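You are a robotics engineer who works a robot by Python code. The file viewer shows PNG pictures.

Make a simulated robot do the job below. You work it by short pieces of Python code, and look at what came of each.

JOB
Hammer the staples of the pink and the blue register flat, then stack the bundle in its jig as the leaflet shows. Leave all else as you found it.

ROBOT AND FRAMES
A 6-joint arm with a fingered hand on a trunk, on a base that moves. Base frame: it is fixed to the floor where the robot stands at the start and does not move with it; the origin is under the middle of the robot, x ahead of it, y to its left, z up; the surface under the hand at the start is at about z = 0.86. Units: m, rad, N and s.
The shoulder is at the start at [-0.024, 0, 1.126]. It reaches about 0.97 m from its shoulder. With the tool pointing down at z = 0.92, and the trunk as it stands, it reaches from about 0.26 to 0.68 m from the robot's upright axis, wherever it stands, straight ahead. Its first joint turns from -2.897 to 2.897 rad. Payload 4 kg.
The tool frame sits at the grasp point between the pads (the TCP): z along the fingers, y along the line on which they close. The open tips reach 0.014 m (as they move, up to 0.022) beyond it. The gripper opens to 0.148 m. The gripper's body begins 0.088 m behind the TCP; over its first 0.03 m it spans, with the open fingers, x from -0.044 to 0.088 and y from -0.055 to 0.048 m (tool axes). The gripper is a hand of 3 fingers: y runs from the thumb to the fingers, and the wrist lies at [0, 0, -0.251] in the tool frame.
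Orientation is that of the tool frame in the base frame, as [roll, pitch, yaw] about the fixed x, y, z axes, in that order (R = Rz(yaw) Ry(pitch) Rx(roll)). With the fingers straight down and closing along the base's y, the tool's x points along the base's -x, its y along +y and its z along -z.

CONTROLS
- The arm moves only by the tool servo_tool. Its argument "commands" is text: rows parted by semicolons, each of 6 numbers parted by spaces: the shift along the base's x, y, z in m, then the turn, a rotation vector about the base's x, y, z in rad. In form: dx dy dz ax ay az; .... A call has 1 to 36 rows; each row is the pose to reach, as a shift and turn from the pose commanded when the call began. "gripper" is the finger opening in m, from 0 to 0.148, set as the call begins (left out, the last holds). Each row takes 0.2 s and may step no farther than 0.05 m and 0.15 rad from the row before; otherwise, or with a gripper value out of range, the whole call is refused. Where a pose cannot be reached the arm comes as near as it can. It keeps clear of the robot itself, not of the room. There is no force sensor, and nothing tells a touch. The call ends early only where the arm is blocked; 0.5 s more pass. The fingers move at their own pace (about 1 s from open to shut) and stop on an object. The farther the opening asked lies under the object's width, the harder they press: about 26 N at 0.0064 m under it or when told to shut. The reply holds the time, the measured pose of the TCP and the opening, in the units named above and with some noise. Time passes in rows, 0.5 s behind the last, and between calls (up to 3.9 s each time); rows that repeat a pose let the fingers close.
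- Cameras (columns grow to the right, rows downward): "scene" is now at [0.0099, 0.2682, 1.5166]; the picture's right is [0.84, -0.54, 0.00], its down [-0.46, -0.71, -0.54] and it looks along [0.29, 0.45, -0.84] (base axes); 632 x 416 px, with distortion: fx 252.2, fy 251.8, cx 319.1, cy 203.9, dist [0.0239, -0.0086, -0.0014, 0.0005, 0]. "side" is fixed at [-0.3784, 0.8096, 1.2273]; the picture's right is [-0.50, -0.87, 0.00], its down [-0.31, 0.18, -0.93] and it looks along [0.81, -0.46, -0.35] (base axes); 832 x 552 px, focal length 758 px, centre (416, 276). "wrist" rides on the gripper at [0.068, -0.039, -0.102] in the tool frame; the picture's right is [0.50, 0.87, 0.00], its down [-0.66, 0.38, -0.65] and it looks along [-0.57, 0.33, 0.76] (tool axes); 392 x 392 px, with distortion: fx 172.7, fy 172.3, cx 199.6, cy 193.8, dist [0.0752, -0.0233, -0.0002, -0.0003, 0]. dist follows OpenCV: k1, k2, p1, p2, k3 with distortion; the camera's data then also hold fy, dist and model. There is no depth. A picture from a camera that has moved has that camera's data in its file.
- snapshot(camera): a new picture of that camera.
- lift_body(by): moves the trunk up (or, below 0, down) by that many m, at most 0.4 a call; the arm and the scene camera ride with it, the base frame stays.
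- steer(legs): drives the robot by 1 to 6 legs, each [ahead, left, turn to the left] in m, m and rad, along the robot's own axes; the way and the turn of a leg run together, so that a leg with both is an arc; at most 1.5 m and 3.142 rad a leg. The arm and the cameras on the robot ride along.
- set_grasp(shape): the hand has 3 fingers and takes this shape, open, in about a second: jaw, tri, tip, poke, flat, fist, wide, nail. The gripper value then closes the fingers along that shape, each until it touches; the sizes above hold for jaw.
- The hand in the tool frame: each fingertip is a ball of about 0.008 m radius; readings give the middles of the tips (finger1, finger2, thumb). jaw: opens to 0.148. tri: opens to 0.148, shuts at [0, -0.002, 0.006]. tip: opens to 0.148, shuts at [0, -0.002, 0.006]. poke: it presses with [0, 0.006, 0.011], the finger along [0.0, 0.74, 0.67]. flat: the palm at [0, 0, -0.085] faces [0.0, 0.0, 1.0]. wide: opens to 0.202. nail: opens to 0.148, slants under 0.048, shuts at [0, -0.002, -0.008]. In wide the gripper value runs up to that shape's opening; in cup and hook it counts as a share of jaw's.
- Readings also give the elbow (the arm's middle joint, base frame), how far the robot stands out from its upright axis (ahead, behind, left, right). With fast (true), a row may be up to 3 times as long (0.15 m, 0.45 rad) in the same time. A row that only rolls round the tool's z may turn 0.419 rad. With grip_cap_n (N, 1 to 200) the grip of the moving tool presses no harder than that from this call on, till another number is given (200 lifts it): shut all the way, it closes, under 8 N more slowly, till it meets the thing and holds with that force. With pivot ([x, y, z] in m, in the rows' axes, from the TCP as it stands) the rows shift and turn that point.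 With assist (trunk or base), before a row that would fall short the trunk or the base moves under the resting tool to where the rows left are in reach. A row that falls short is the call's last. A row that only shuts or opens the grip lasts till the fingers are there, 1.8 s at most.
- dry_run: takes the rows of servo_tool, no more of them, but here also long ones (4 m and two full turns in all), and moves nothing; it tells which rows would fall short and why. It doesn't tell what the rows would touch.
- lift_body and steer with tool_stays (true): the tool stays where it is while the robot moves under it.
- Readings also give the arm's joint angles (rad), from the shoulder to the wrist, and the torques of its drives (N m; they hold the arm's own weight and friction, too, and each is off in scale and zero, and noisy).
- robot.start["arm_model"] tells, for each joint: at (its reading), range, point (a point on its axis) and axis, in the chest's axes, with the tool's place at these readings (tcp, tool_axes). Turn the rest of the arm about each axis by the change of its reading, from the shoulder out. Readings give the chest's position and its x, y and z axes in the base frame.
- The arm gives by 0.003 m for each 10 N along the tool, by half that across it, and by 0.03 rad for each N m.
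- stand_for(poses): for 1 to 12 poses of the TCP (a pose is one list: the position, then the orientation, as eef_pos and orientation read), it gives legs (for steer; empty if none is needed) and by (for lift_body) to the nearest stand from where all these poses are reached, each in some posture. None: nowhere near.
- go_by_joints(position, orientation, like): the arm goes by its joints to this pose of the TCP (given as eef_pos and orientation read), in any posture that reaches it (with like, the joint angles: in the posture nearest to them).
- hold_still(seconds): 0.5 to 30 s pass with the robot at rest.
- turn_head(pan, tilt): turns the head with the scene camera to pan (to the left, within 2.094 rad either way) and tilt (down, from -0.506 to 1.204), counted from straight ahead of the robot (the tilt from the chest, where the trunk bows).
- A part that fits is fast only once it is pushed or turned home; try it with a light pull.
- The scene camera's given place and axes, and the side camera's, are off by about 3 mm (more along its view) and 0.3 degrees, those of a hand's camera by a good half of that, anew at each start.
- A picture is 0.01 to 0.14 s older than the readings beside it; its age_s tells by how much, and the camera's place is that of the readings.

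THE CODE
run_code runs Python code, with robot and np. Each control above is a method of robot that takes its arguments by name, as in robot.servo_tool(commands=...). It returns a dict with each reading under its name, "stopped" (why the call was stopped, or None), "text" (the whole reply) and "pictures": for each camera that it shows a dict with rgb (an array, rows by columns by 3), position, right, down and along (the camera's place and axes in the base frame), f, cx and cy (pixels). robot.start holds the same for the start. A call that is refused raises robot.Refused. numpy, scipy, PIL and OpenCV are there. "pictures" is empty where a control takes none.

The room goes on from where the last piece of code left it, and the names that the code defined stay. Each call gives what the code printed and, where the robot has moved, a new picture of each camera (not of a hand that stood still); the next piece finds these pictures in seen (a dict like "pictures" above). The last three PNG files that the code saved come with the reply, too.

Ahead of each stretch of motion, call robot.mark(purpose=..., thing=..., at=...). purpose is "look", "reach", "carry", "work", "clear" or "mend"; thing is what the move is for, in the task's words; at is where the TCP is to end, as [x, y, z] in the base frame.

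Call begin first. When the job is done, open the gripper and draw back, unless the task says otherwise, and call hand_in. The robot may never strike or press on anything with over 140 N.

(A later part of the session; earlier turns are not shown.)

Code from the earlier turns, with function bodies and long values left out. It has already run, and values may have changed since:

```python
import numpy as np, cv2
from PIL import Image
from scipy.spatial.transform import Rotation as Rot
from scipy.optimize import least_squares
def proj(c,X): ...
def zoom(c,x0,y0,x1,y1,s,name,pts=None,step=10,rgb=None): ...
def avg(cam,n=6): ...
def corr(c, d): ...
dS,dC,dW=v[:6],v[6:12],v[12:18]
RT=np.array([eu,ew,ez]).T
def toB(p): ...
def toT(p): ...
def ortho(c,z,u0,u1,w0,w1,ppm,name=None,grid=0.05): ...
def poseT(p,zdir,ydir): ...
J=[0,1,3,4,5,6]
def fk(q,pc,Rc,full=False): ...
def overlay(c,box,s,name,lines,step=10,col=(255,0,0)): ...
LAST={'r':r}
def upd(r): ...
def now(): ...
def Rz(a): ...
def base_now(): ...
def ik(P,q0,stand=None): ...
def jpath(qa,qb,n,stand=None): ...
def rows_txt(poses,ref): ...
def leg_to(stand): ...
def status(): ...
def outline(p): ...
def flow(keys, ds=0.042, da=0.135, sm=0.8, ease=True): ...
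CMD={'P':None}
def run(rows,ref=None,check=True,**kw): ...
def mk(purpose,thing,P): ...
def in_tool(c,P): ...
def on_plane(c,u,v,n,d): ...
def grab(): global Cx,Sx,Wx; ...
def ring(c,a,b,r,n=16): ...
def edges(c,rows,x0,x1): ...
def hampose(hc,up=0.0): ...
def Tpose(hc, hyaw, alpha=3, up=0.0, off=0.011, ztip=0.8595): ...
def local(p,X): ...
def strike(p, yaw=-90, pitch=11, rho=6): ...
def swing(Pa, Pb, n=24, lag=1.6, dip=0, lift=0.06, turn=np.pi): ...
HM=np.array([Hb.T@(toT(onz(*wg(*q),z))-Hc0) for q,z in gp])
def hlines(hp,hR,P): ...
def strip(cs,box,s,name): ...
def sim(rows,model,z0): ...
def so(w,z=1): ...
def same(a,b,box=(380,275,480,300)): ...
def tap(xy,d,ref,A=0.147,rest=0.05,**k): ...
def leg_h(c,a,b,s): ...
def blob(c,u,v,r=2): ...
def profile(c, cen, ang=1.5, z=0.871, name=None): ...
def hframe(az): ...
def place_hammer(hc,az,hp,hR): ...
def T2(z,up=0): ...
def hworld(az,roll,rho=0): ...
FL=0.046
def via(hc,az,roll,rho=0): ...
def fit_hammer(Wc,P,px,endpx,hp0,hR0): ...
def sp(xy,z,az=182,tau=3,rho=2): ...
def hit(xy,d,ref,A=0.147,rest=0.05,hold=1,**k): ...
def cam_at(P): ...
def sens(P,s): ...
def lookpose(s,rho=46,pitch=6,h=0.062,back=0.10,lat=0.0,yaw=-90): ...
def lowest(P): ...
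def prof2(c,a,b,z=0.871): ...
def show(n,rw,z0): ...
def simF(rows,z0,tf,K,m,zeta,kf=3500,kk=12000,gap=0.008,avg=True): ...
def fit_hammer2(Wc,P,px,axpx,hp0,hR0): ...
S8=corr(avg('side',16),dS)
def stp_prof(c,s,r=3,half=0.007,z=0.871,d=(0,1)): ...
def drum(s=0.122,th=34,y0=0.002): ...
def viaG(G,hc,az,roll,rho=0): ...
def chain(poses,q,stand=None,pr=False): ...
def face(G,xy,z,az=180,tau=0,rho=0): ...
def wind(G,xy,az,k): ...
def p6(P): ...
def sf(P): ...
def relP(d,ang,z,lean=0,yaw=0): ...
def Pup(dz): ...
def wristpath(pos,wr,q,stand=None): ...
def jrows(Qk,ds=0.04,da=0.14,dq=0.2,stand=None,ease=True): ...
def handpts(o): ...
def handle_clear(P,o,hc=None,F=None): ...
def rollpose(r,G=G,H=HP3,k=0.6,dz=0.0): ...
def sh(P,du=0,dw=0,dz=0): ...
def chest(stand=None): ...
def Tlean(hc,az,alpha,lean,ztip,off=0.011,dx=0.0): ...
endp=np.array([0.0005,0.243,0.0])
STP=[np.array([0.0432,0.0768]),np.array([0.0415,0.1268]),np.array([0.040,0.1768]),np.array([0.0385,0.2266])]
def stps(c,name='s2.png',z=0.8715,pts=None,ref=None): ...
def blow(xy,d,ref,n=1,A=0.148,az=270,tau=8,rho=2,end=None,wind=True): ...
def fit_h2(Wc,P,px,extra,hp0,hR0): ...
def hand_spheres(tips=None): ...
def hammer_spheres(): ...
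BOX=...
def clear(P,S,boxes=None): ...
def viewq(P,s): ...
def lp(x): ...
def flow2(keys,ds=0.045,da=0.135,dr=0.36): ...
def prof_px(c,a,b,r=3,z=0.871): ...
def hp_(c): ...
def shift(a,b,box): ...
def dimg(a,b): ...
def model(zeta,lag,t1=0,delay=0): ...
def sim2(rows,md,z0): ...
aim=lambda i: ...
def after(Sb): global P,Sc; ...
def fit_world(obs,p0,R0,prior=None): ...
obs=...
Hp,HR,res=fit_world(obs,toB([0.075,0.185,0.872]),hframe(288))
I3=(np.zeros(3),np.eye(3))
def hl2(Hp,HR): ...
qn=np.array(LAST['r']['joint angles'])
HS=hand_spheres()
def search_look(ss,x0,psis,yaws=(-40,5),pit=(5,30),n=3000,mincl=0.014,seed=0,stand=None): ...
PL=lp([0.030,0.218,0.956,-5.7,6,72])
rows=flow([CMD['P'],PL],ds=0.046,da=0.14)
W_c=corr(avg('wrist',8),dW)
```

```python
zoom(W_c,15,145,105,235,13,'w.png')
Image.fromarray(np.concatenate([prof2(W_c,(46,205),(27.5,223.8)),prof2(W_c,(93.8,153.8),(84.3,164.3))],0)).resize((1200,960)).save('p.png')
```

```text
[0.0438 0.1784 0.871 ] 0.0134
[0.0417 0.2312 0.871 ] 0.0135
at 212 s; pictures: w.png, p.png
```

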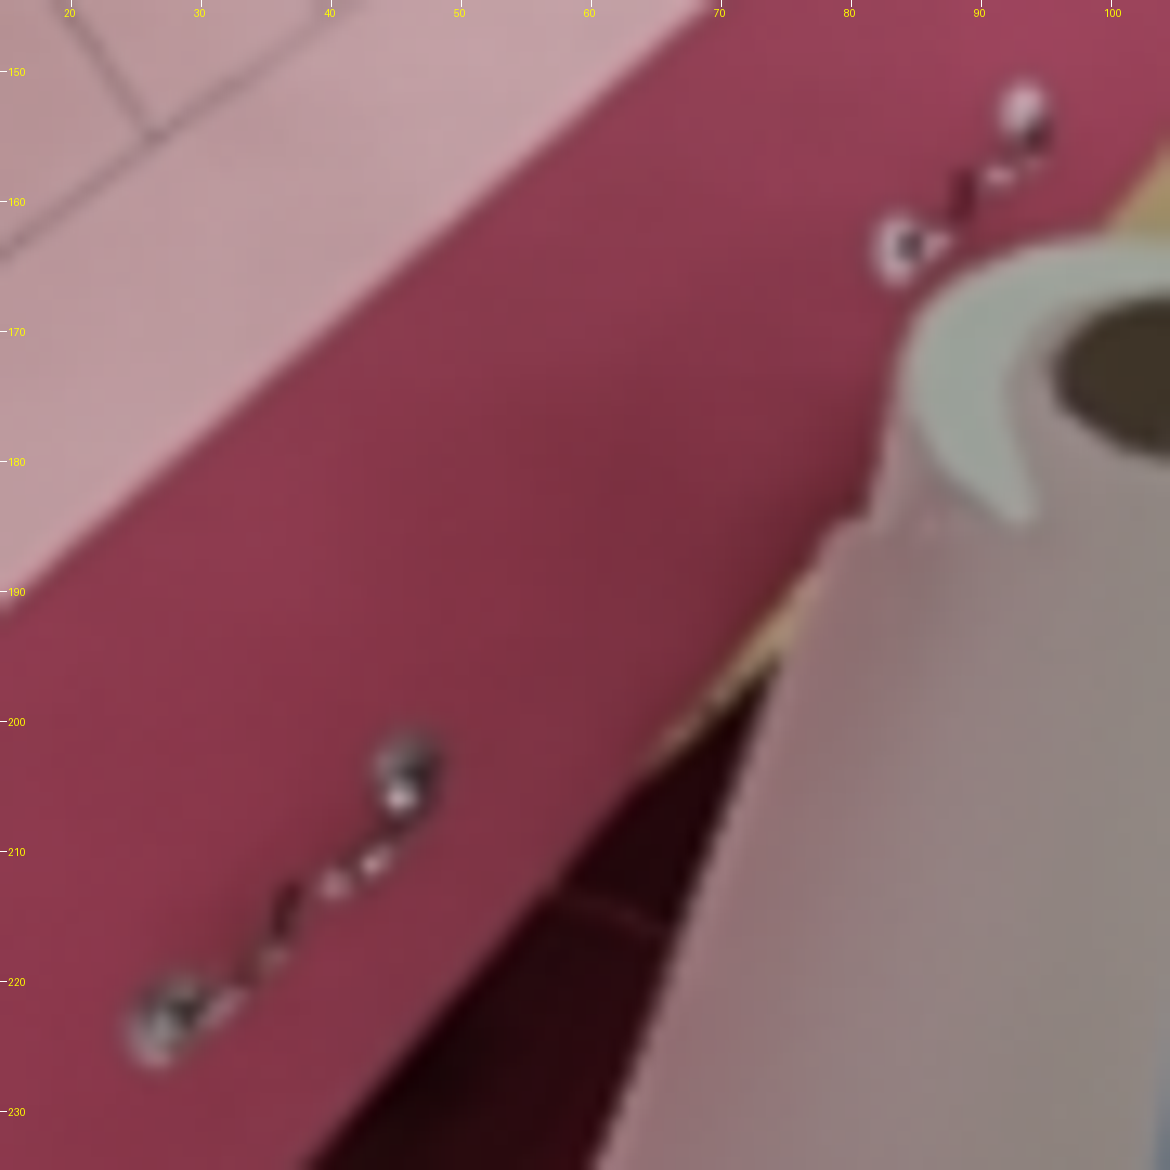

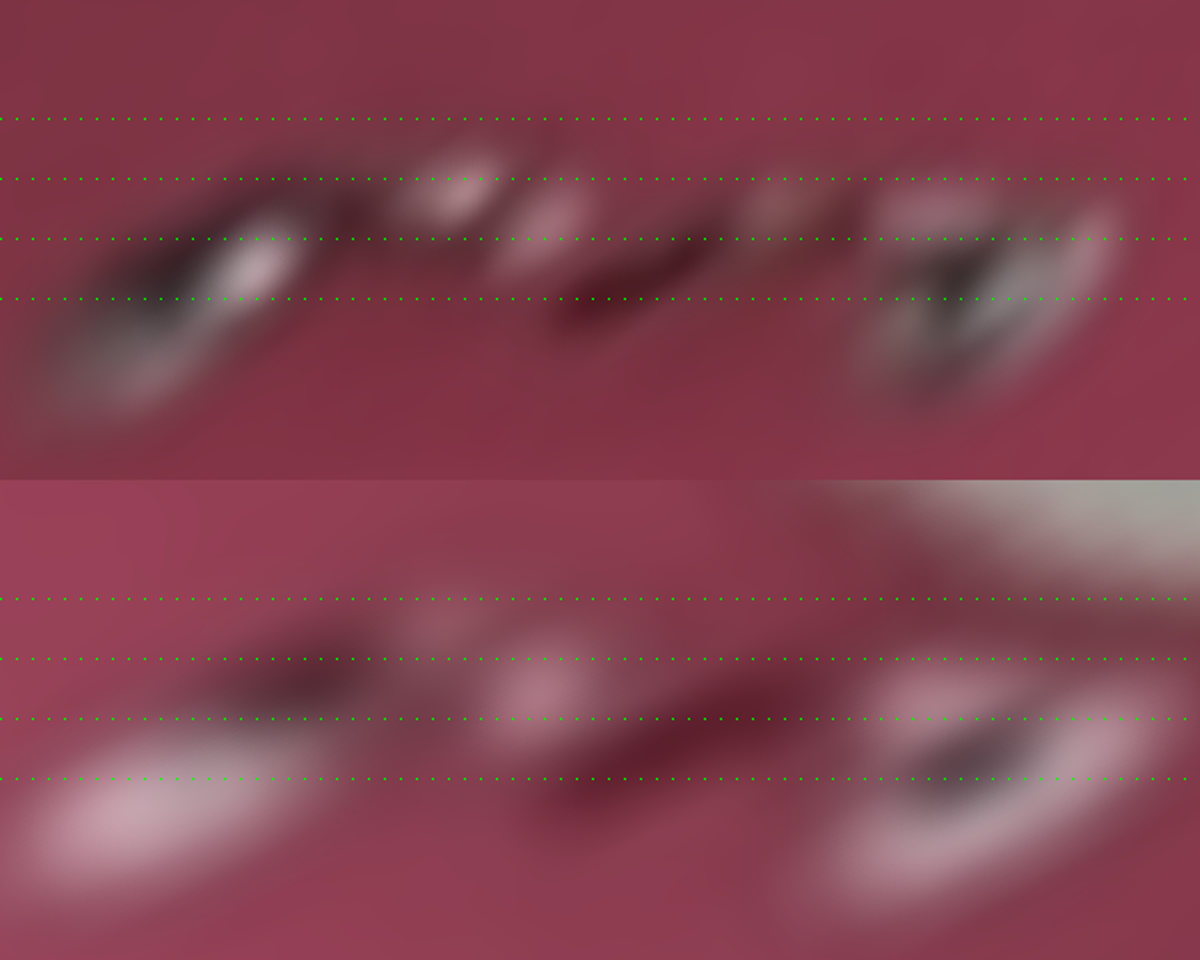

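```python
import linecache,re
cells={int(k[4:]):''.join(v[2]) for k,v in linecache.cache.items() if re.fullmatch(r'code\d+',k) and len(v)>2}
print(sorted(cells))
for k in sorted(cells):
    t=cells[k]
    if k<135 and re.search(r'\b(run|go)\(|robot\.(servo|steer|lift|set_g|go_by)',t):
        m=re.findall(r"mk\('(\w+)','([^']*)'",t); g=re.findall(r'gripper=([\d.]+)',t); s=re.findall(r"set_grasp\([^)]*\)|grip_cap_n=\d+",t)
        print(k,len(t),m,g,s)
```

```text
[0, 1, 2, 3, 4, 5, 6, 7, 8, 9, 10, 11, 12, 13, 14, 15, 16, 17, 18, 19, 20, 21, 22, 23, 24, 25, 26, 27, 28, 29, 30, 31, 32, 33, 34, 35, 36, 37, 38, 39, 40, 41, 42, 43, 44, 45, 46, 47, 48, 49, 50, 51, 52, 53, 54, 55, 56, 57, 58, 59, 60, 61, 62, 63, 64, 65, 66, 67, 68, 69, 70, 71, 72, 73, 74, 75, 76, 77, 78, 79, 80, 81, 82, 83, 84, 85, 86, 87, 88, 89, 90, 91, 92, 93, 94, 95, 96, 97, 98, 99, 100, 101, 102, 103, 104, 105, 106, 107, 108, 109, 110, 111, 112, 113, 114, 115, 116, 117, 118, 119, 120, 121, 122, 123, 124, 125, 126, 127, 128, 129, 130, 131, 132, 133, 134, 135, 136, 137, 138, 139, 140, 141, 142, 143, 144, 145, 146, 147, 148, 149, 150, 151, 152, 153, 154, 155, 156, 157, 158, 159, 160, 161]
16 1388 [] [] []
18 2239 [] ['0.06'] []
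21 337 [] ['0.05', '0.0'] []
22 356 [] [] []
24 516 [] ['0.043'] []
25 122 [] [] []
26 151 [] ['0.0375'] []
27 655 [] ['0.047'] []
28 298 [] ['0.062', '0.0'] []
29 222 [] [] []
32 215 [] [] []
34 776 [] [] []
35 426 [] [] []
37 526 [] [] []
42 893 [] [] []
46 814 [] [] []
47 815 [] [] []
49 359 [] ['0.056'] []
50 398 [] ['0.054', '0.0'] []
51 176 [] [] []
52 1226 [] [] []
53 1294 [] [] []
54 437 [] [] []
57 1074 [] [] []
61 788 [] [] []
72 842 [] [] []
74 529 [] [] []
75 551 [] [] []
76 343 [] ['0.064'] []
82 582 [] [] []
83 554 [] ['0.06'] []
86 524 [] [] []
88 330 [] ['0.022'] []
91 285 [] [] []
93 791 [] [] []
94 230 [] [] []
95 107 [] ['0.054'] []
98 1545 [] [] []
99 235 [] [] []
100 108 [] ['0.026'] []
101 346 [] ['0.040'] []
103 461 [] ['0.023'] []
104 390 [] ['0.042'] []
105 736 [] ['0.024'] []
106 252 [] [] []
109 616 [] ['0.06'] []
112 179 [] ['0.052'] []
113 858 [] ['0.024'] []
114 139 [] [] []
117 246 [] ['0.052'] []
118 859 [] ['0.022'] []
120 336 [] ['0.022'] []
124 398 [] [] []
126 131 [] [] []
127 341 [] [] []
128 561 [] [] []
129 760 [] [] []
134 876 [] [] []
at 212 s; pictures: none, as the robot has not moved
```

```python
Image.fromarray(np.concatenate([np.concatenate([globals()[k]['rgb'] for k in ks],1) for ks in (('W_8a','W8','W8b'),('W2_','Wg2','W_5'))],0)).save('w.png')
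Image.fromarray(S8['rgb']).save('s.png')
```

```text
at 212 s; pictures: w.png, s.png
```

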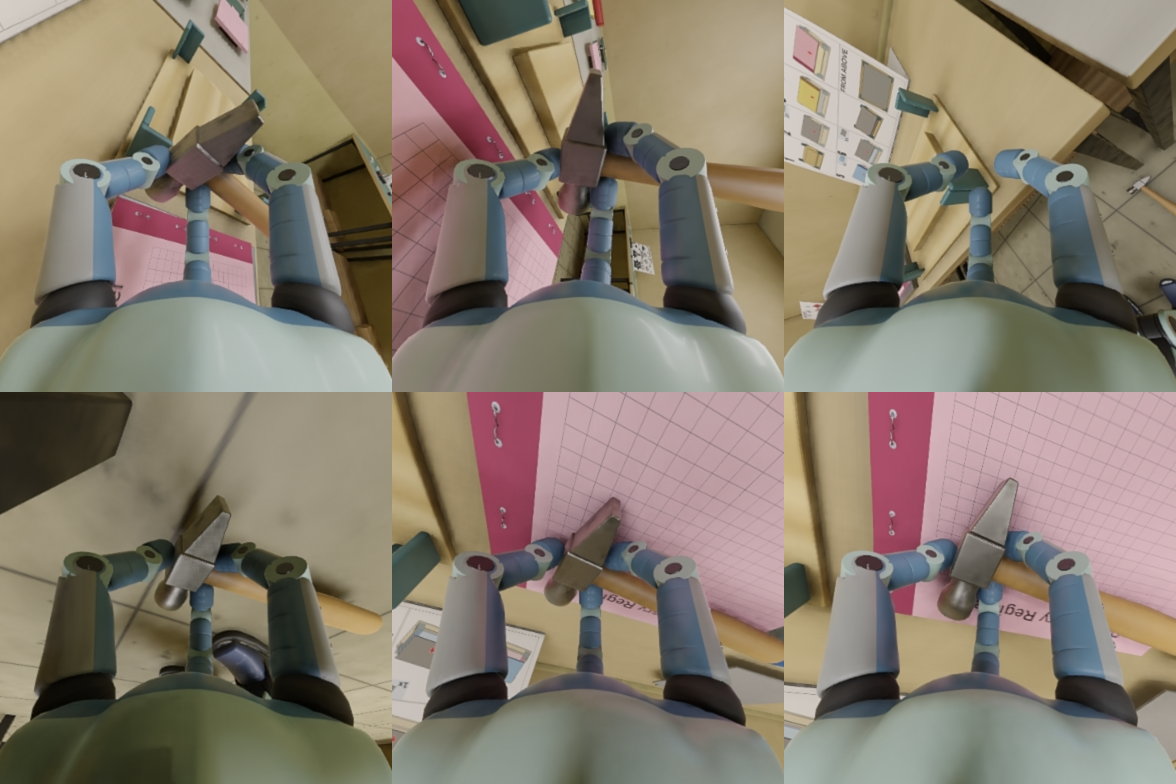

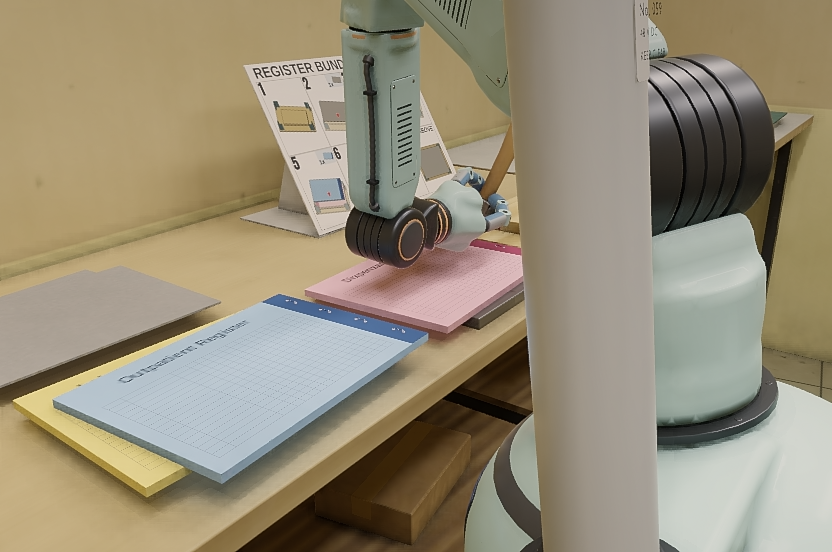

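```python
qn=np.array(LAST['r']['joint angles'])
def coax(s=0.159,droop=0):
    # hammer in the tool frame; droop turns the head toward +y about the fingertips
    return drum(s,-droop,0.0)
Gc=coax(0.159,11); print(Gc[0].round(3),Gc[1].round(2))
def cpose(G,xy,z,az=180,rho=0,roll=90):
    F=hworld(az,roll,rho); R=F@G[1].T
    return toB([xy[0],xy[1],z])-R@(G[0]+FL*G[1][:,0]),R
P_=cpose(Gc,(0.013,0.1),0.872); print(toT(P_[0]).round(3),(RT.T@P_[1]).round(2))
def pitchP(P,a):
    return (P[0],P[1]@Rot.from_rotvec([a,0,0]).as_matrix())
print((RT.T@pitchP(P_,0.3)[1]).round(2))
for st in [(-0.25,-0.6,0),(-0.25,-0.7,0),(-0.3,-0.7,0),(-0.35,-0.65,0),(-0.3,-0.8,0),(-0.4,-0.75,0)]:
    print(st)
    q=np.array([0.6,0.9,0,1.7,2.5,1.2,0.2])
    for w_ in (0.046,0.196):
        Pc=cpose(Gc,(0.013,w_),0.872)
        o=[]
        for P_ in (sh(pitchP(Pc,-0.2),0,0,-0.05),Pc,sh(pitchP(Pc,0.3),0,0,0.17)):
            q2,e=ik(P_,q,st); o.append(str(q2[[0,1,3,4,5,6]].round(2))+('' if e<2e-3 else ' X'))
        print('  ',*o)
    Pg=viaG(coax(),[-0.02,0.137,0.8835],180,0)
    print('   pick',*[str(ik(P_,np.array([0.6,0.9,0,1.7,2.5,1.2,1.6]),st)[0][[0,1,3,4,5,6]].round(2))+str(round(ik(P_,np.array([0.6,0.9,0,1.7,2.5,1.2,1.6]),st)[1],3)) for P_ in (Pg,sh(Pg,0,-0.11,0))])
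```

```text
[0.    0.03  0.162] [[ 0.    0.   -1.  ]
 [ 0.98 -0.19  0.  ]
 [-0.19 -0.98 -0.  ]]
[ 0.013 -0.065  0.917] [[ 1.   -0.    0.  ]
 [-0.    0.19  0.98]
 [-0.   -0.98  0.19]]
[[ 1.   -0.    0.  ]
 [-0.    0.47  0.88]
 [-0.   -0.88  0.47]]
(-0.25, -0.6, 0)
   [ 0.74  1.13  2.03  2.4   1.71 -0.01] [ 0.73  1.13  2.02  2.41  1.9  -0.  ] [0.72 0.82 2.13 2.49 2.01 0.14] X
   [0.54 1.16 1.65 2.6  1.41 0.17] [0.53 1.17 1.63 2.64 1.6  0.17] [0.52 0.94 1.71 2.72 1.76 0.24]
   pick [0.55 1.08 1.91 2.6  1.57 1.65]0.0 [0.71 1.09 2.16 2.42 1.79 1.5 ]0.0
(-0.25, -0.7, 0)
   [0.59 1.14 1.79 2.55 1.52 0.12] [0.59 1.14 1.78 2.58 1.71 0.12] [0.57 0.9  1.86 2.66 1.87 0.21]
   [0.45 1.26 1.28 2.65 1.16 0.27] [0.45 1.27 1.26 2.7  1.34 0.26] [0.44 1.08 1.32 2.79 1.51 0.29]
   pick [0.45 1.14 1.6  2.69 1.34 1.75]0.0 [0.56 1.08 1.93 2.59 1.59 1.64]0.0
(-0.3, -0.7, 0)
   [0.68 1.17 1.68 2.47 1.47 0.18] [0.67 1.17 1.67 2.51 1.65 0.19] [0.66 0.94 1.76 2.6  1.82 0.28]
   [0.53 1.31 1.15 2.55 1.11 0.36] [0.52 1.32 1.12 2.63 1.29 0.34] [0.51 1.13 1.19 2.73 1.46 0.37]
   pick [0.53 1.17 1.5  2.59 1.3  1.81]0.0 [0.65 1.1  1.83 2.5  1.54 1.7 ]0.0
(-0.35, -0.65, 0)
   [0.82 1.18 1.68 2.33 1.5  0.21] [0.81 1.18 1.67 2.38 1.69 0.21] [0.8  0.95 1.76 2.49 1.87 0.32]
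   [0.64 1.3  1.21 2.45 1.2  0.39] [0.63 1.31 1.2  2.53 1.37 0.37] [0.62 1.11 1.27 2.65 1.54 0.41]
   pick [0.66 1.17 1.55 2.47 1.37 1.83]0.0 [0.8  1.11 1.84 2.35 1.57 1.71]0.0
(-0.3, -0.8, 0)
   [0.57 1.24 1.36 2.54 1.25 0.3 ] [0.57 1.25 1.34 2.6  1.43 0.29] [0.55 1.05 1.41 2.7  1.59 0.34]
   [0.45 1.71 0.21 2.34 0.65 0.75] X [0.45 1.71 0.21 2.53 0.8  0.6 ] X [0.45 1.56 0.22 2.69 0.94 0.55]
   pick [0.45 1.32 1.07 2.61 1.03 1.93]0.0 [0.54 1.16 1.54 2.59 1.32 1.8 ]0.0
(-0.4, -0.75, 0)
   [0.76 1.3  1.23 2.34 1.26 0.42] [0.75 1.31 1.22 2.43 1.43 0.41] [0.74 1.11 1.31 2.56 1.61 0.47]
   [0.61 1.71 0.21 2.19 0.75 0.88] X [0.61 1.71 0.21 2.39 0.88 0.75] X [0.6  1.57 0.21 2.57 1.   0.71] X
   pick [0.62 1.36 1.   2.42 1.07 2.06]0.0 [0.74 1.21 1.44 2.39 1.34 1.91]0.0
at 212 s; pictures: none, as the robot has not moved
```

```python
stA=(-0.20,-0.385,0.0)
PINK=np.array([-0.094,0.1475]); PYAW=1.8
yd=np.array([0.923,0.385,0]); yd/=np.linalg.norm(yd)
Pd=poseT([-0.06,0.15,0.877],[0,0,-1],yd)
for g in ([0.3,0.6,0,1.5,0,1.0,0.5],[0.3,0.6,0,1.5,0,1.0,-2.5]):
    print(ik(Pd,np.array(g),stA))
Tg=(Hp+HR@np.array([0,0.011,0.006]),np.array([-HR[:,0],HR[:,1],-HR[:,2]]).T)
print(ik(Tg,np.array([0.3,0.6,0,1.5,0,1.0,0.5]),stA))
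Pl=Tlean([-0.02,0.137],180,3,0,0.8825); print(ik(Pl,np.array([0.3,0.6,0,1.5,0,1.0,1.5]),stA), qn)
```

```text
(array([0.24357594, 0.71560895, 0.        , 1.51134293, 0.04548202,
       0.78529818, 0.90191651]), np.float64(5.014817555825511e-07))
(array([ 0.30964096,  0.69196209,  0.        ,  1.59736217, -2.86234   ,
       -0.69945006, -2.48415302]), np.float64(0.14217229658786346))
(array([0.44968875, 0.78338924, 0.        , 1.38207658, 0.09665607,
       0.6650258 , 0.67947138]), np.float64(3.2156536512658104e-07))
(array([0.34654993, 0.68418904, 0.        , 1.5448916 , 0.13094425,
       0.80863489, 2.70592333]), np.float64(1.5521176401489816e-06)) [ 0.475  0.991  0.     1.485  2.707  0.99  -2.55 ]
at 212 s; pictures: none, as the robot has not moved
```

```python
b0,h0=base_now(); bT=toT(b0)
Pend=poseT([-0.06-(stA[0]-bT[0]),0.15-(stA[1]-bT[1]),0.925],[0,0,-1],yd)
qe,e=ik(Pend,np.array([0.24,0.7,0,1.5,0.05,0.8,0.9])); q0=ik(CMD['P'],qn)[0]
pk=np.array([toT(CMD['P'][0]),[0.0,0.19,0.985],[-0.06,0.12,0.985],[-0.10,0.055,0.96],toT(Pend[0])])
wr=np.array([q0[4:],[2.25,0.80,-2.0],[1.45,0.62,-0.95],[0.6,0.66,0.15],qe[4:]])
_,Qk=wristpath(pk,wr,q0); Qk[0]=q0; Qk[-1]=qe
rows,Q=jrows(Qk,ds=0.045,da=0.14,dq=0.24)
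HS=hand_spheres([[0.031,0.018,0.006],[-0.031,0.018,0.006],[0,-0.036,0.006]])
print(len(rows)); 
for P_,q in zip(rows,Q): print(toT(P_[0]).round(3),(RT.T@P_[1][:,2]).round(2),q.round(2),clear(P_,HS)[0])
print(robot.dry_run(commands=rows_txt(rows,CMD['P']))['text'])
```

```text
16
[0.025 0.214 0.964] [ 0.06  0.99 -0.15] [ 0.49  0.95  0.    1.52  2.62  0.95 -2.45] (0.0334, 'pink', 23)
[0.017 0.204 0.977] [-0.02  0.97 -0.23] [ 0.51  0.87  0.    1.55  2.45  0.87 -2.24] (0.0522, 'pink', 23)
[0.002 0.191 0.984] [-0.08  0.94 -0.32] [ 0.52  0.81  0.    1.58  2.27  0.81 -2.03] (0.0674, 'pink', 23)
[-0.017  0.179  0.988] [-0.15  0.9  -0.4 ] [ 0.52  0.75  0.    1.61  2.1   0.75 -1.8 ] (0.0781, 'pink', 16)
[-0.033  0.162  0.989] [-0.19  0.85 -0.49] [ 0.52  0.7   0.    1.64  1.92  0.7  -1.57] (0.082, 'pink', 16)
[-0.045  0.145  0.988] [-0.21  0.79 -0.57] [ 0.52  0.65  0.    1.66  1.73  0.65 -1.33] (0.0848, 'pink', 16)
[-0.054  0.129  0.987] [-0.23  0.73 -0.64] [ 0.51  0.61  0.    1.67  1.55  0.62 -1.09] (0.0863, 'pink', 16)
[-0.064  0.114  0.983] [-0.24  0.67 -0.71] [ 0.5   0.59  0.    1.68  1.37  0.62 -0.85] (0.0838, 'pink', 8)
[-0.076  0.099  0.979] [-0.26  0.59 -0.76] [ 0.48  0.57  0.    1.67  1.18  0.62 -0.61] (0.0786, 'pink', 8)
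[-0.086  0.085  0.974] [-0.25  0.51 -0.82] [ 0.46  0.55  0.    1.67  1.    0.63 -0.37] (0.0735, 'pink', 8)
[-0.094  0.071  0.969] [-0.23  0.43 -0.87] [ 0.43  0.54  0.    1.66  0.81  0.64 -0.13] (0.0684, 'pink', 8)
[-0.1    0.057  0.961] [-0.2   0.35 -0.92] [0.4  0.54 0.   1.66 0.63 0.66 0.11] (0.0627, 'pink', 8)
[-0.104  0.046  0.952] [-0.15  0.26 -0.95] [0.37 0.55 0.   1.64 0.45 0.69 0.35] (0.0562, 'pink', 8)
[-0.109  0.038  0.941] [-0.1   0.15 -0.98] [0.33 0.58 0.   1.59 0.27 0.76 0.59] (0.0507, 'pink', 8)
[-0.113  0.032  0.929] [-0.04  0.04 -1.  ] [0.28 0.62 0.   1.53 0.11 0.84 0.81] (0.0434, 'pink', 0)
[-0.113  0.029  0.925] [ 0.  0. -1.] [0.26 0.64 0.   1.5  0.04 0.87 0.9 ] (0.0375, 'pink', 0)
every row is in reach
fingertips at the last pose, as now bent (base frame): [[0.351, 0.284, 0.92], [0.33, 0.259, 0.919], [0.319, 0.291, 0.919]]
at 212 s; pictures: scene, wrist, side
```

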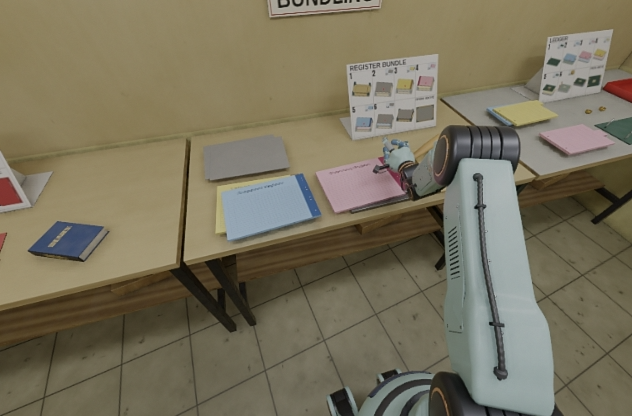

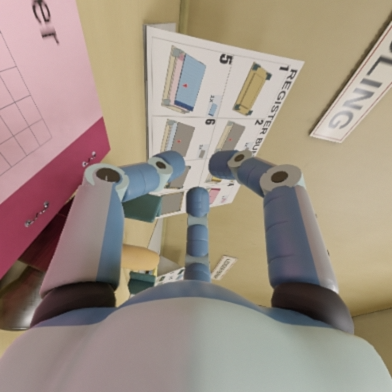

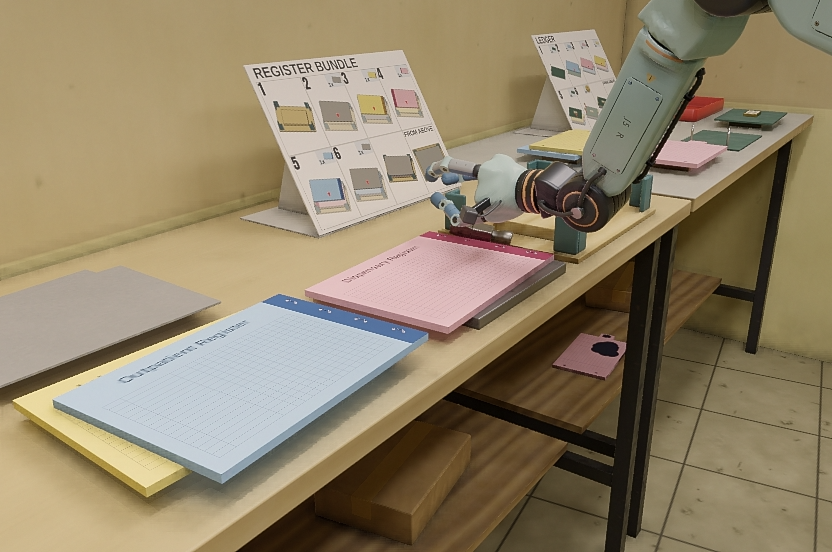

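```python
mk('mend','pink register, to free the hammer',Pd)
r=run(rows,CMD['P'],gripper=0.07)
if r is not None and not r['stopped']:
    upd(robot.steer(legs=[leg_to(stA)])); status(); CMD['P']=now()
grab()
zoom(Wx,0,0,392,392,3,'w.png',step=20)
```

```text
t 215.3 stopped None | TCP [-0.113   0.0311  0.9258] z [ 0.004 -0.003 -1.   ] y [0.923 0.385 0.003] | grip 0.0693 [[0.037, 0.021, 0.0056], [-0.0375, 0.0214, 0.0065], [-0.0002, -0.0429, 0.0066]]
  base [-0.253 -0.506] 0.014 q [0.262, 0.639, 0.0, 1.492, 0.04, 0.881, 0.902] tau [0.93, -19.47, -0.23, -7.34, -0.08, -0.03, -0.06] chest z 1.1295
t 216.9 stopped None | TCP [-0.0513  0.1466  0.924 ] z [ 0.004 -0.001 -1.   ] y [0.929 0.371 0.004] | grip 0.0693 [[0.037, 0.021, 0.0056], [-0.0375, 0.0214, 0.0065], [-0.0002, -0.0429, 0.0066]]
  base [-0.199 -0.385] 0.001 q [0.262, 0.641, 0.0, 1.492, 0.04, 0.881, 0.902] tau [1.09, -19.75, -0.13, -7.15, -0.06, 0.0, -0.02] chest z 1.1284
at 217 s; pictures: scene, wrist, side, w.png
```

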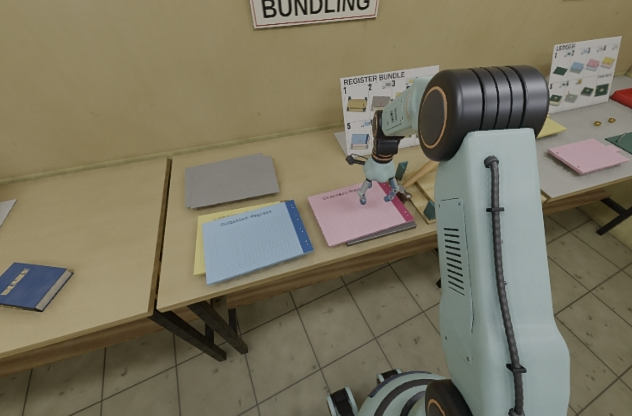

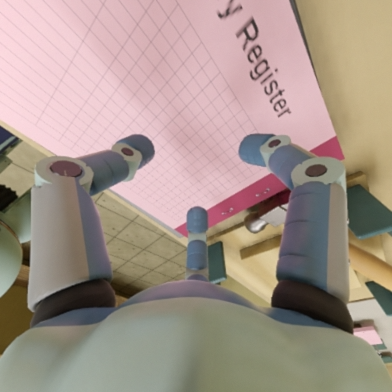

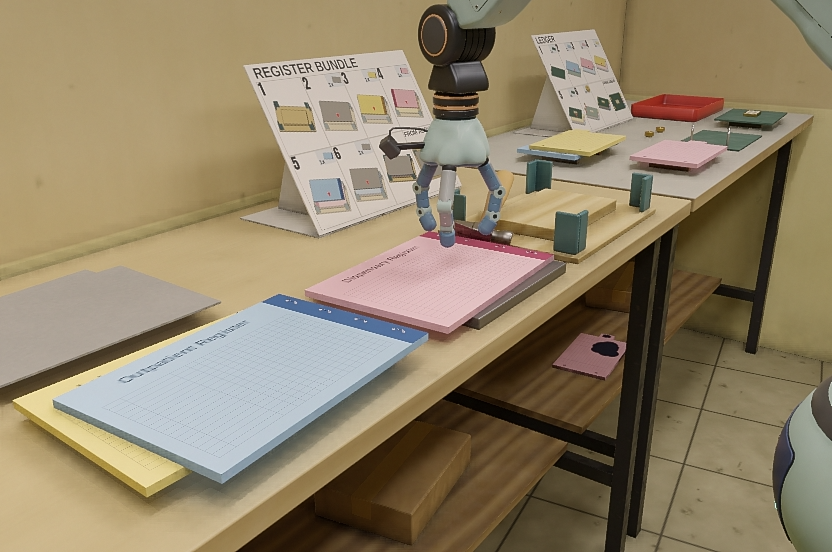

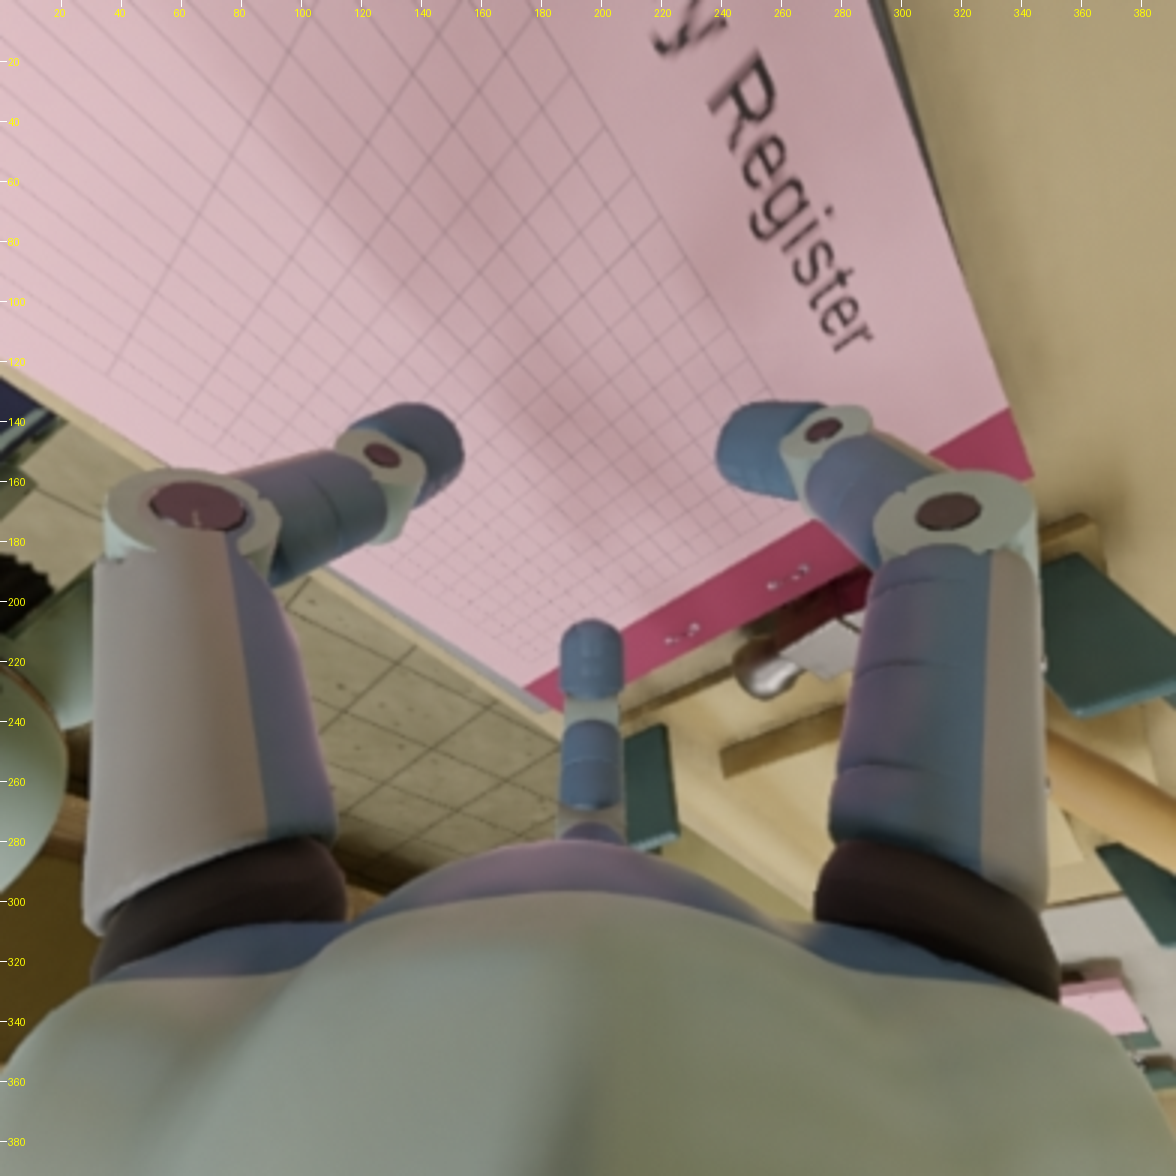

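```python
def fext(tau0,r=None):
    r=LAST['r'] if r is None else r
    q=np.array(r['joint angles']); pc,Rc=chest(); p0=fk(q,pc,Rc)[0]; Jv=[]
    for j in J:
        q2=q.copy(); q2[j]+=1e-4; Jv.append((fk(q2,pc,Rc)[0]-p0)/1e-4)
    dt=(np.array(r['joint torques'])-np.array(tau0))[J]
    return (RT.T@np.linalg.lstsq(np.array(Jv),-dt,rcond=None)[0]).round(1)
tau0=LAST['r']['joint torques']
Pa=poseT([-0.06,0.147,0.8845],[0,0,-1],yd)
r=run([sh(Pa,0.004,0,0.022),sh(Pa,0,0,0.007),sh(Pa,0,0,0.002),Pa],CMD['P']); print(fext(tau0))
```

```text
t 217.9 stopped None | TCP [-0.0596  0.1481  0.8899] z [ 0.006  0.002 -1.   ] y [0.923 0.384 0.007] | grip 0.0694 [[0.037, 0.021, 0.0056], [-0.0385, 0.0205, 0.0058], [-0.0002, -0.0429, 0.0066]]
  base [-0.199 -0.385] 0.001 q [0.244, 0.693, 0.0, 1.51, 0.037, 0.806, 0.906] tau [0.36, -14.48, -0.37, -4.52, 0.08, -0.32, -0.01] chest z 1.128
[ 0.8 -0.6  9.4]
at 218 s; pictures: scene, wrist, side
```

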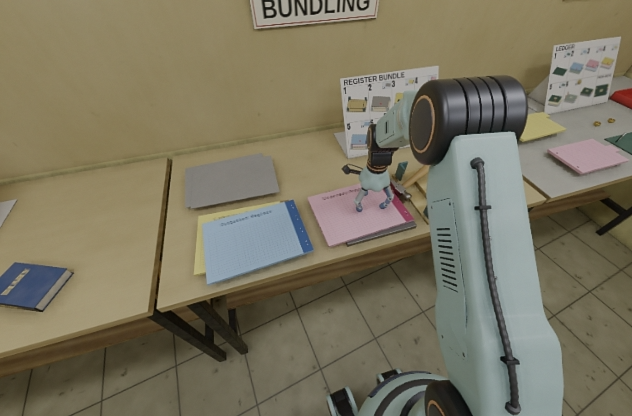

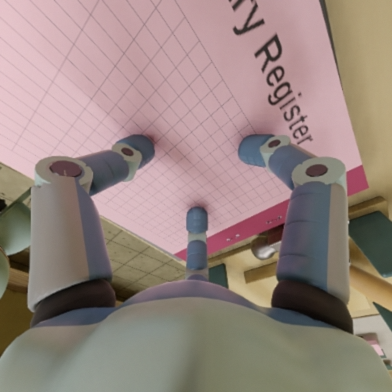

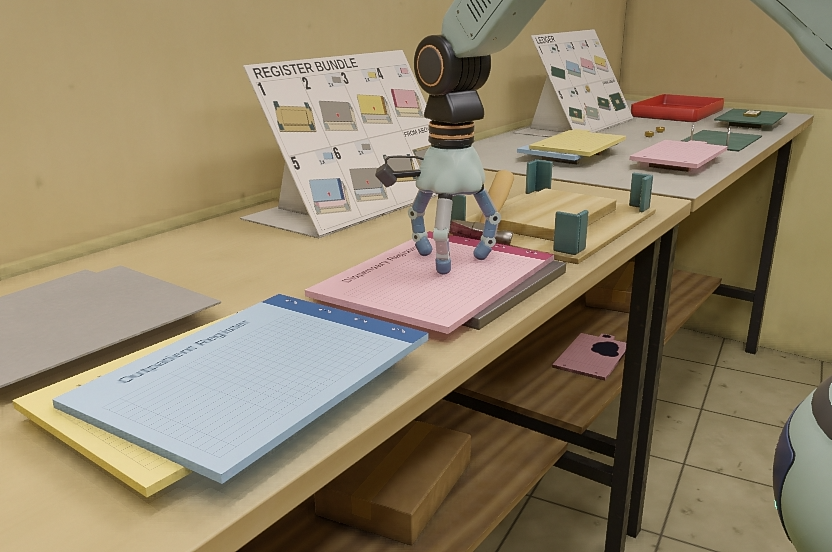

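```python
def turnP(P,deg,about=None):
    R=Rz(np.radians(deg)); c=P[0] if about is None else toB([about[0],about[1],P[0][2]])
    return (c+R@(P[0]-c),R@P[1])
Pb=sh(turnP(Pa,-1.8,PINK),-0.030,-0.0275,-0.001)
rows=flow([Pa,Pb],ds=0.016,sm=0)+[sh(Pb,0,0,0.004),sh(Pb,0.005,0.002,0.025)]
r=run(rows,Pa)
grab()
ortho(Cx,0.871,-0.35,0.35,-0.05,0.35,1700,'o.png')
zoom(Sx,420,155,600,275,7,'s.png')
```

```text
t 219.6 stopped None | TCP [-0.0856  0.1198  0.9117] z [-0.001 -0.002 -1.   ] y [ 0.933  0.359 -0.002] | grip 0.0702 [[0.037, 0.021, 0.0056], [-0.0385, 0.0205, 0.0058], [-0.0002, -0.0429, 0.0066]]
  base [-0.199 -0.385] 0.001 q [0.216, 0.592, 0.0, 1.642, 0.044, 0.778, 0.96] tau [1.01, -19.01, -0.26, -6.76, -0.02, 0.01, -0.02] chest z 1.1277
at 220 s; pictures: scene, wrist, side, o.png, s.png
```

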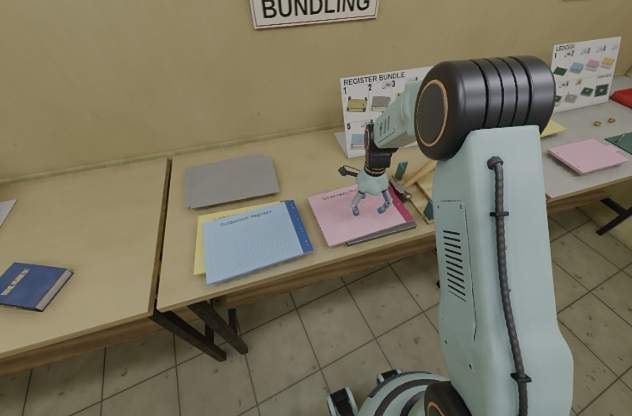

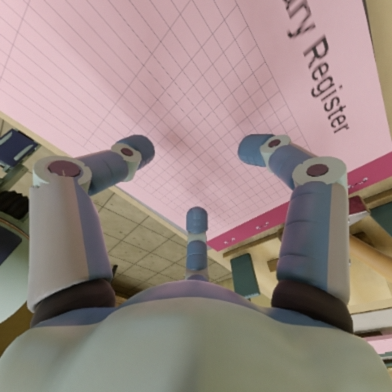

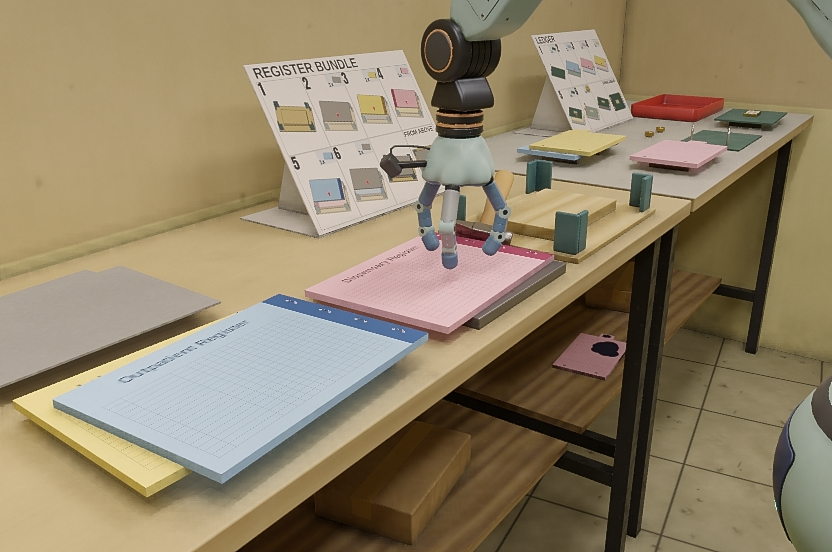

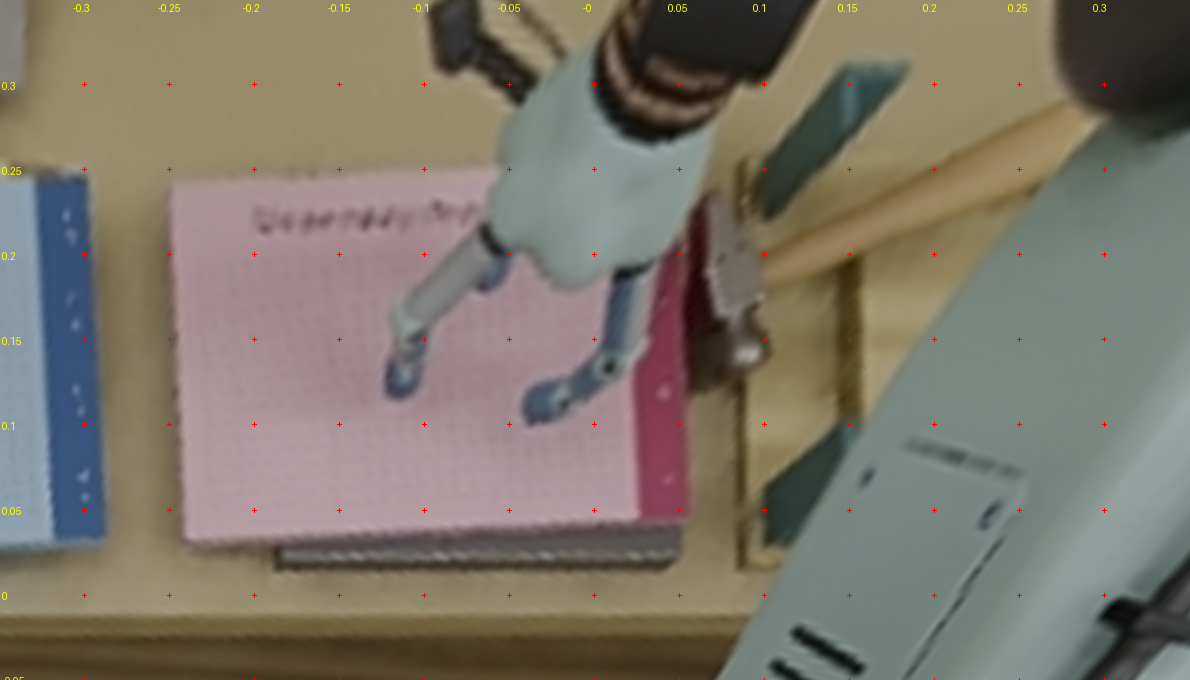

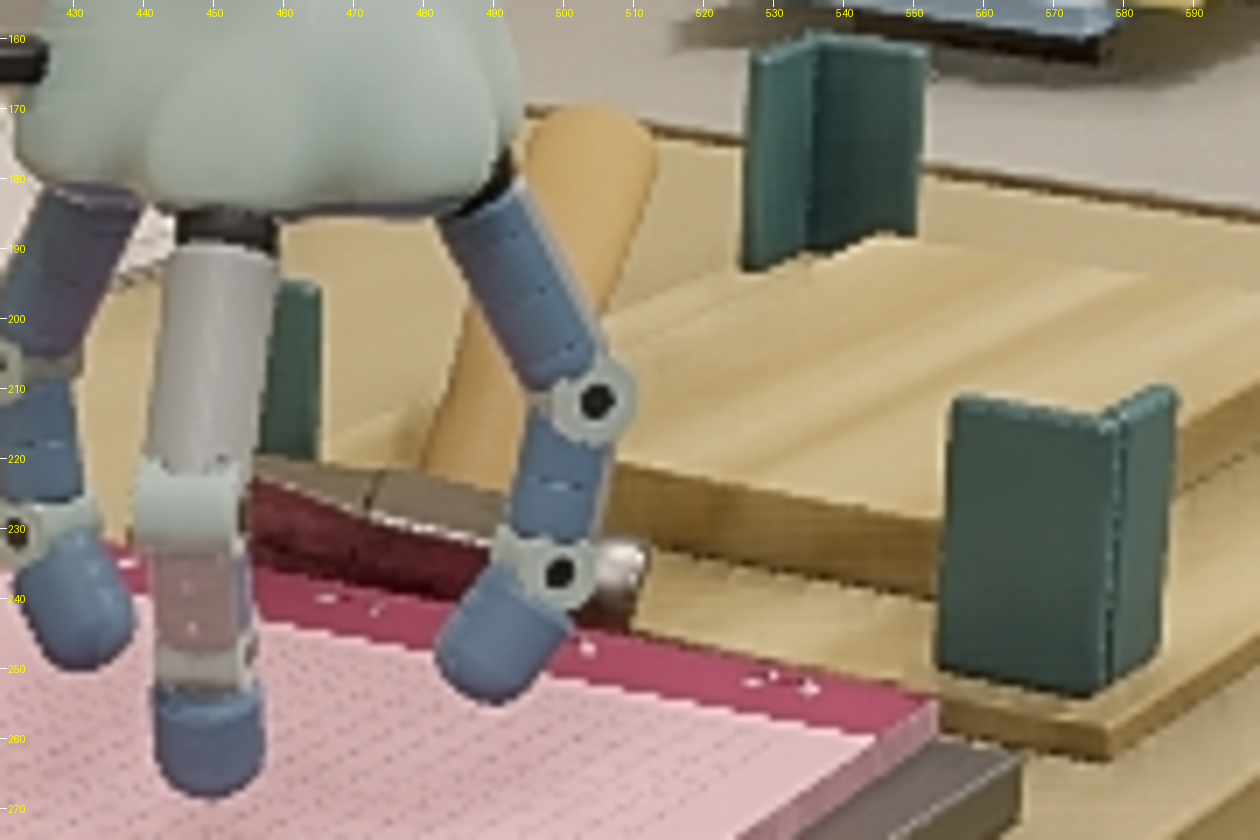

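```python
tau0=LAST['r']['joint torques']
Pa=poseT([-0.075,0.135,0.8785],[0,0,-1],yd)
mk('mend','pink register, to free the hammer',sh(Pa,-0.03,-0.0275,0))
r=run([sh(Pa,-0.003,-0.004,0.016),sh(Pa,0,0,0.007),sh(Pa,0,0,0.002),Pa],CMD['P']); print(fext(tau0))
Pb=sh(turnP(Pa,-1.8,PINK),-0.031,-0.0285,0)
r=run(flow([Pa,Pb],ds=0.016,sm=0),Pa); print(fext(tau0))
grab()
ortho(Cx,0.871,-0.35,0.35,-0.05,0.35,1700,'o.png')
```

```text
t 220.9 stopped None | TCP [-0.0747  0.136   0.8889] z [ 0.003  0.001 -1.   ] y [0.924 0.383 0.004] | grip 0.0705 [[0.0368, 0.0187, 0.0045], [-0.0378, 0.0201, 0.0042], [-0.0002, -0.0429, 0.0066]]
  base [-0.199 -0.385] 0.001 q [0.223, 0.665, 0.0, 1.573, 0.038, 0.773, 0.927] tau [1.45, -9.21, -0.08, -2.55, -0.1, -1.25, 0.0] chest z 1.128
[-1.8 -2.4 18.9]
t 222.2 stopped None | TCP [-0.1042  0.1094  0.8902] z [ 0.009  0.01  -1.   ] y [0.933 0.361 0.012] | grip 0.0714 [[0.0387, 0.0258, 0.0045], [-0.0346, 0.0239, 0.0059], [-0.0002, -0.0429, 0.0066]]
  base [-0.199 -0.385] 0.001 q [0.178, 0.593, 0.0, 1.716, 0.024, 0.693, 1.005] tau [-1.5, -5.48, -0.18, 2.75, 0.81, 1.46, 0.02] chest z 1.1281
[ 5.2  6.3 22.7]
at 223 s; pictures: scene, wrist, side, o.png
```

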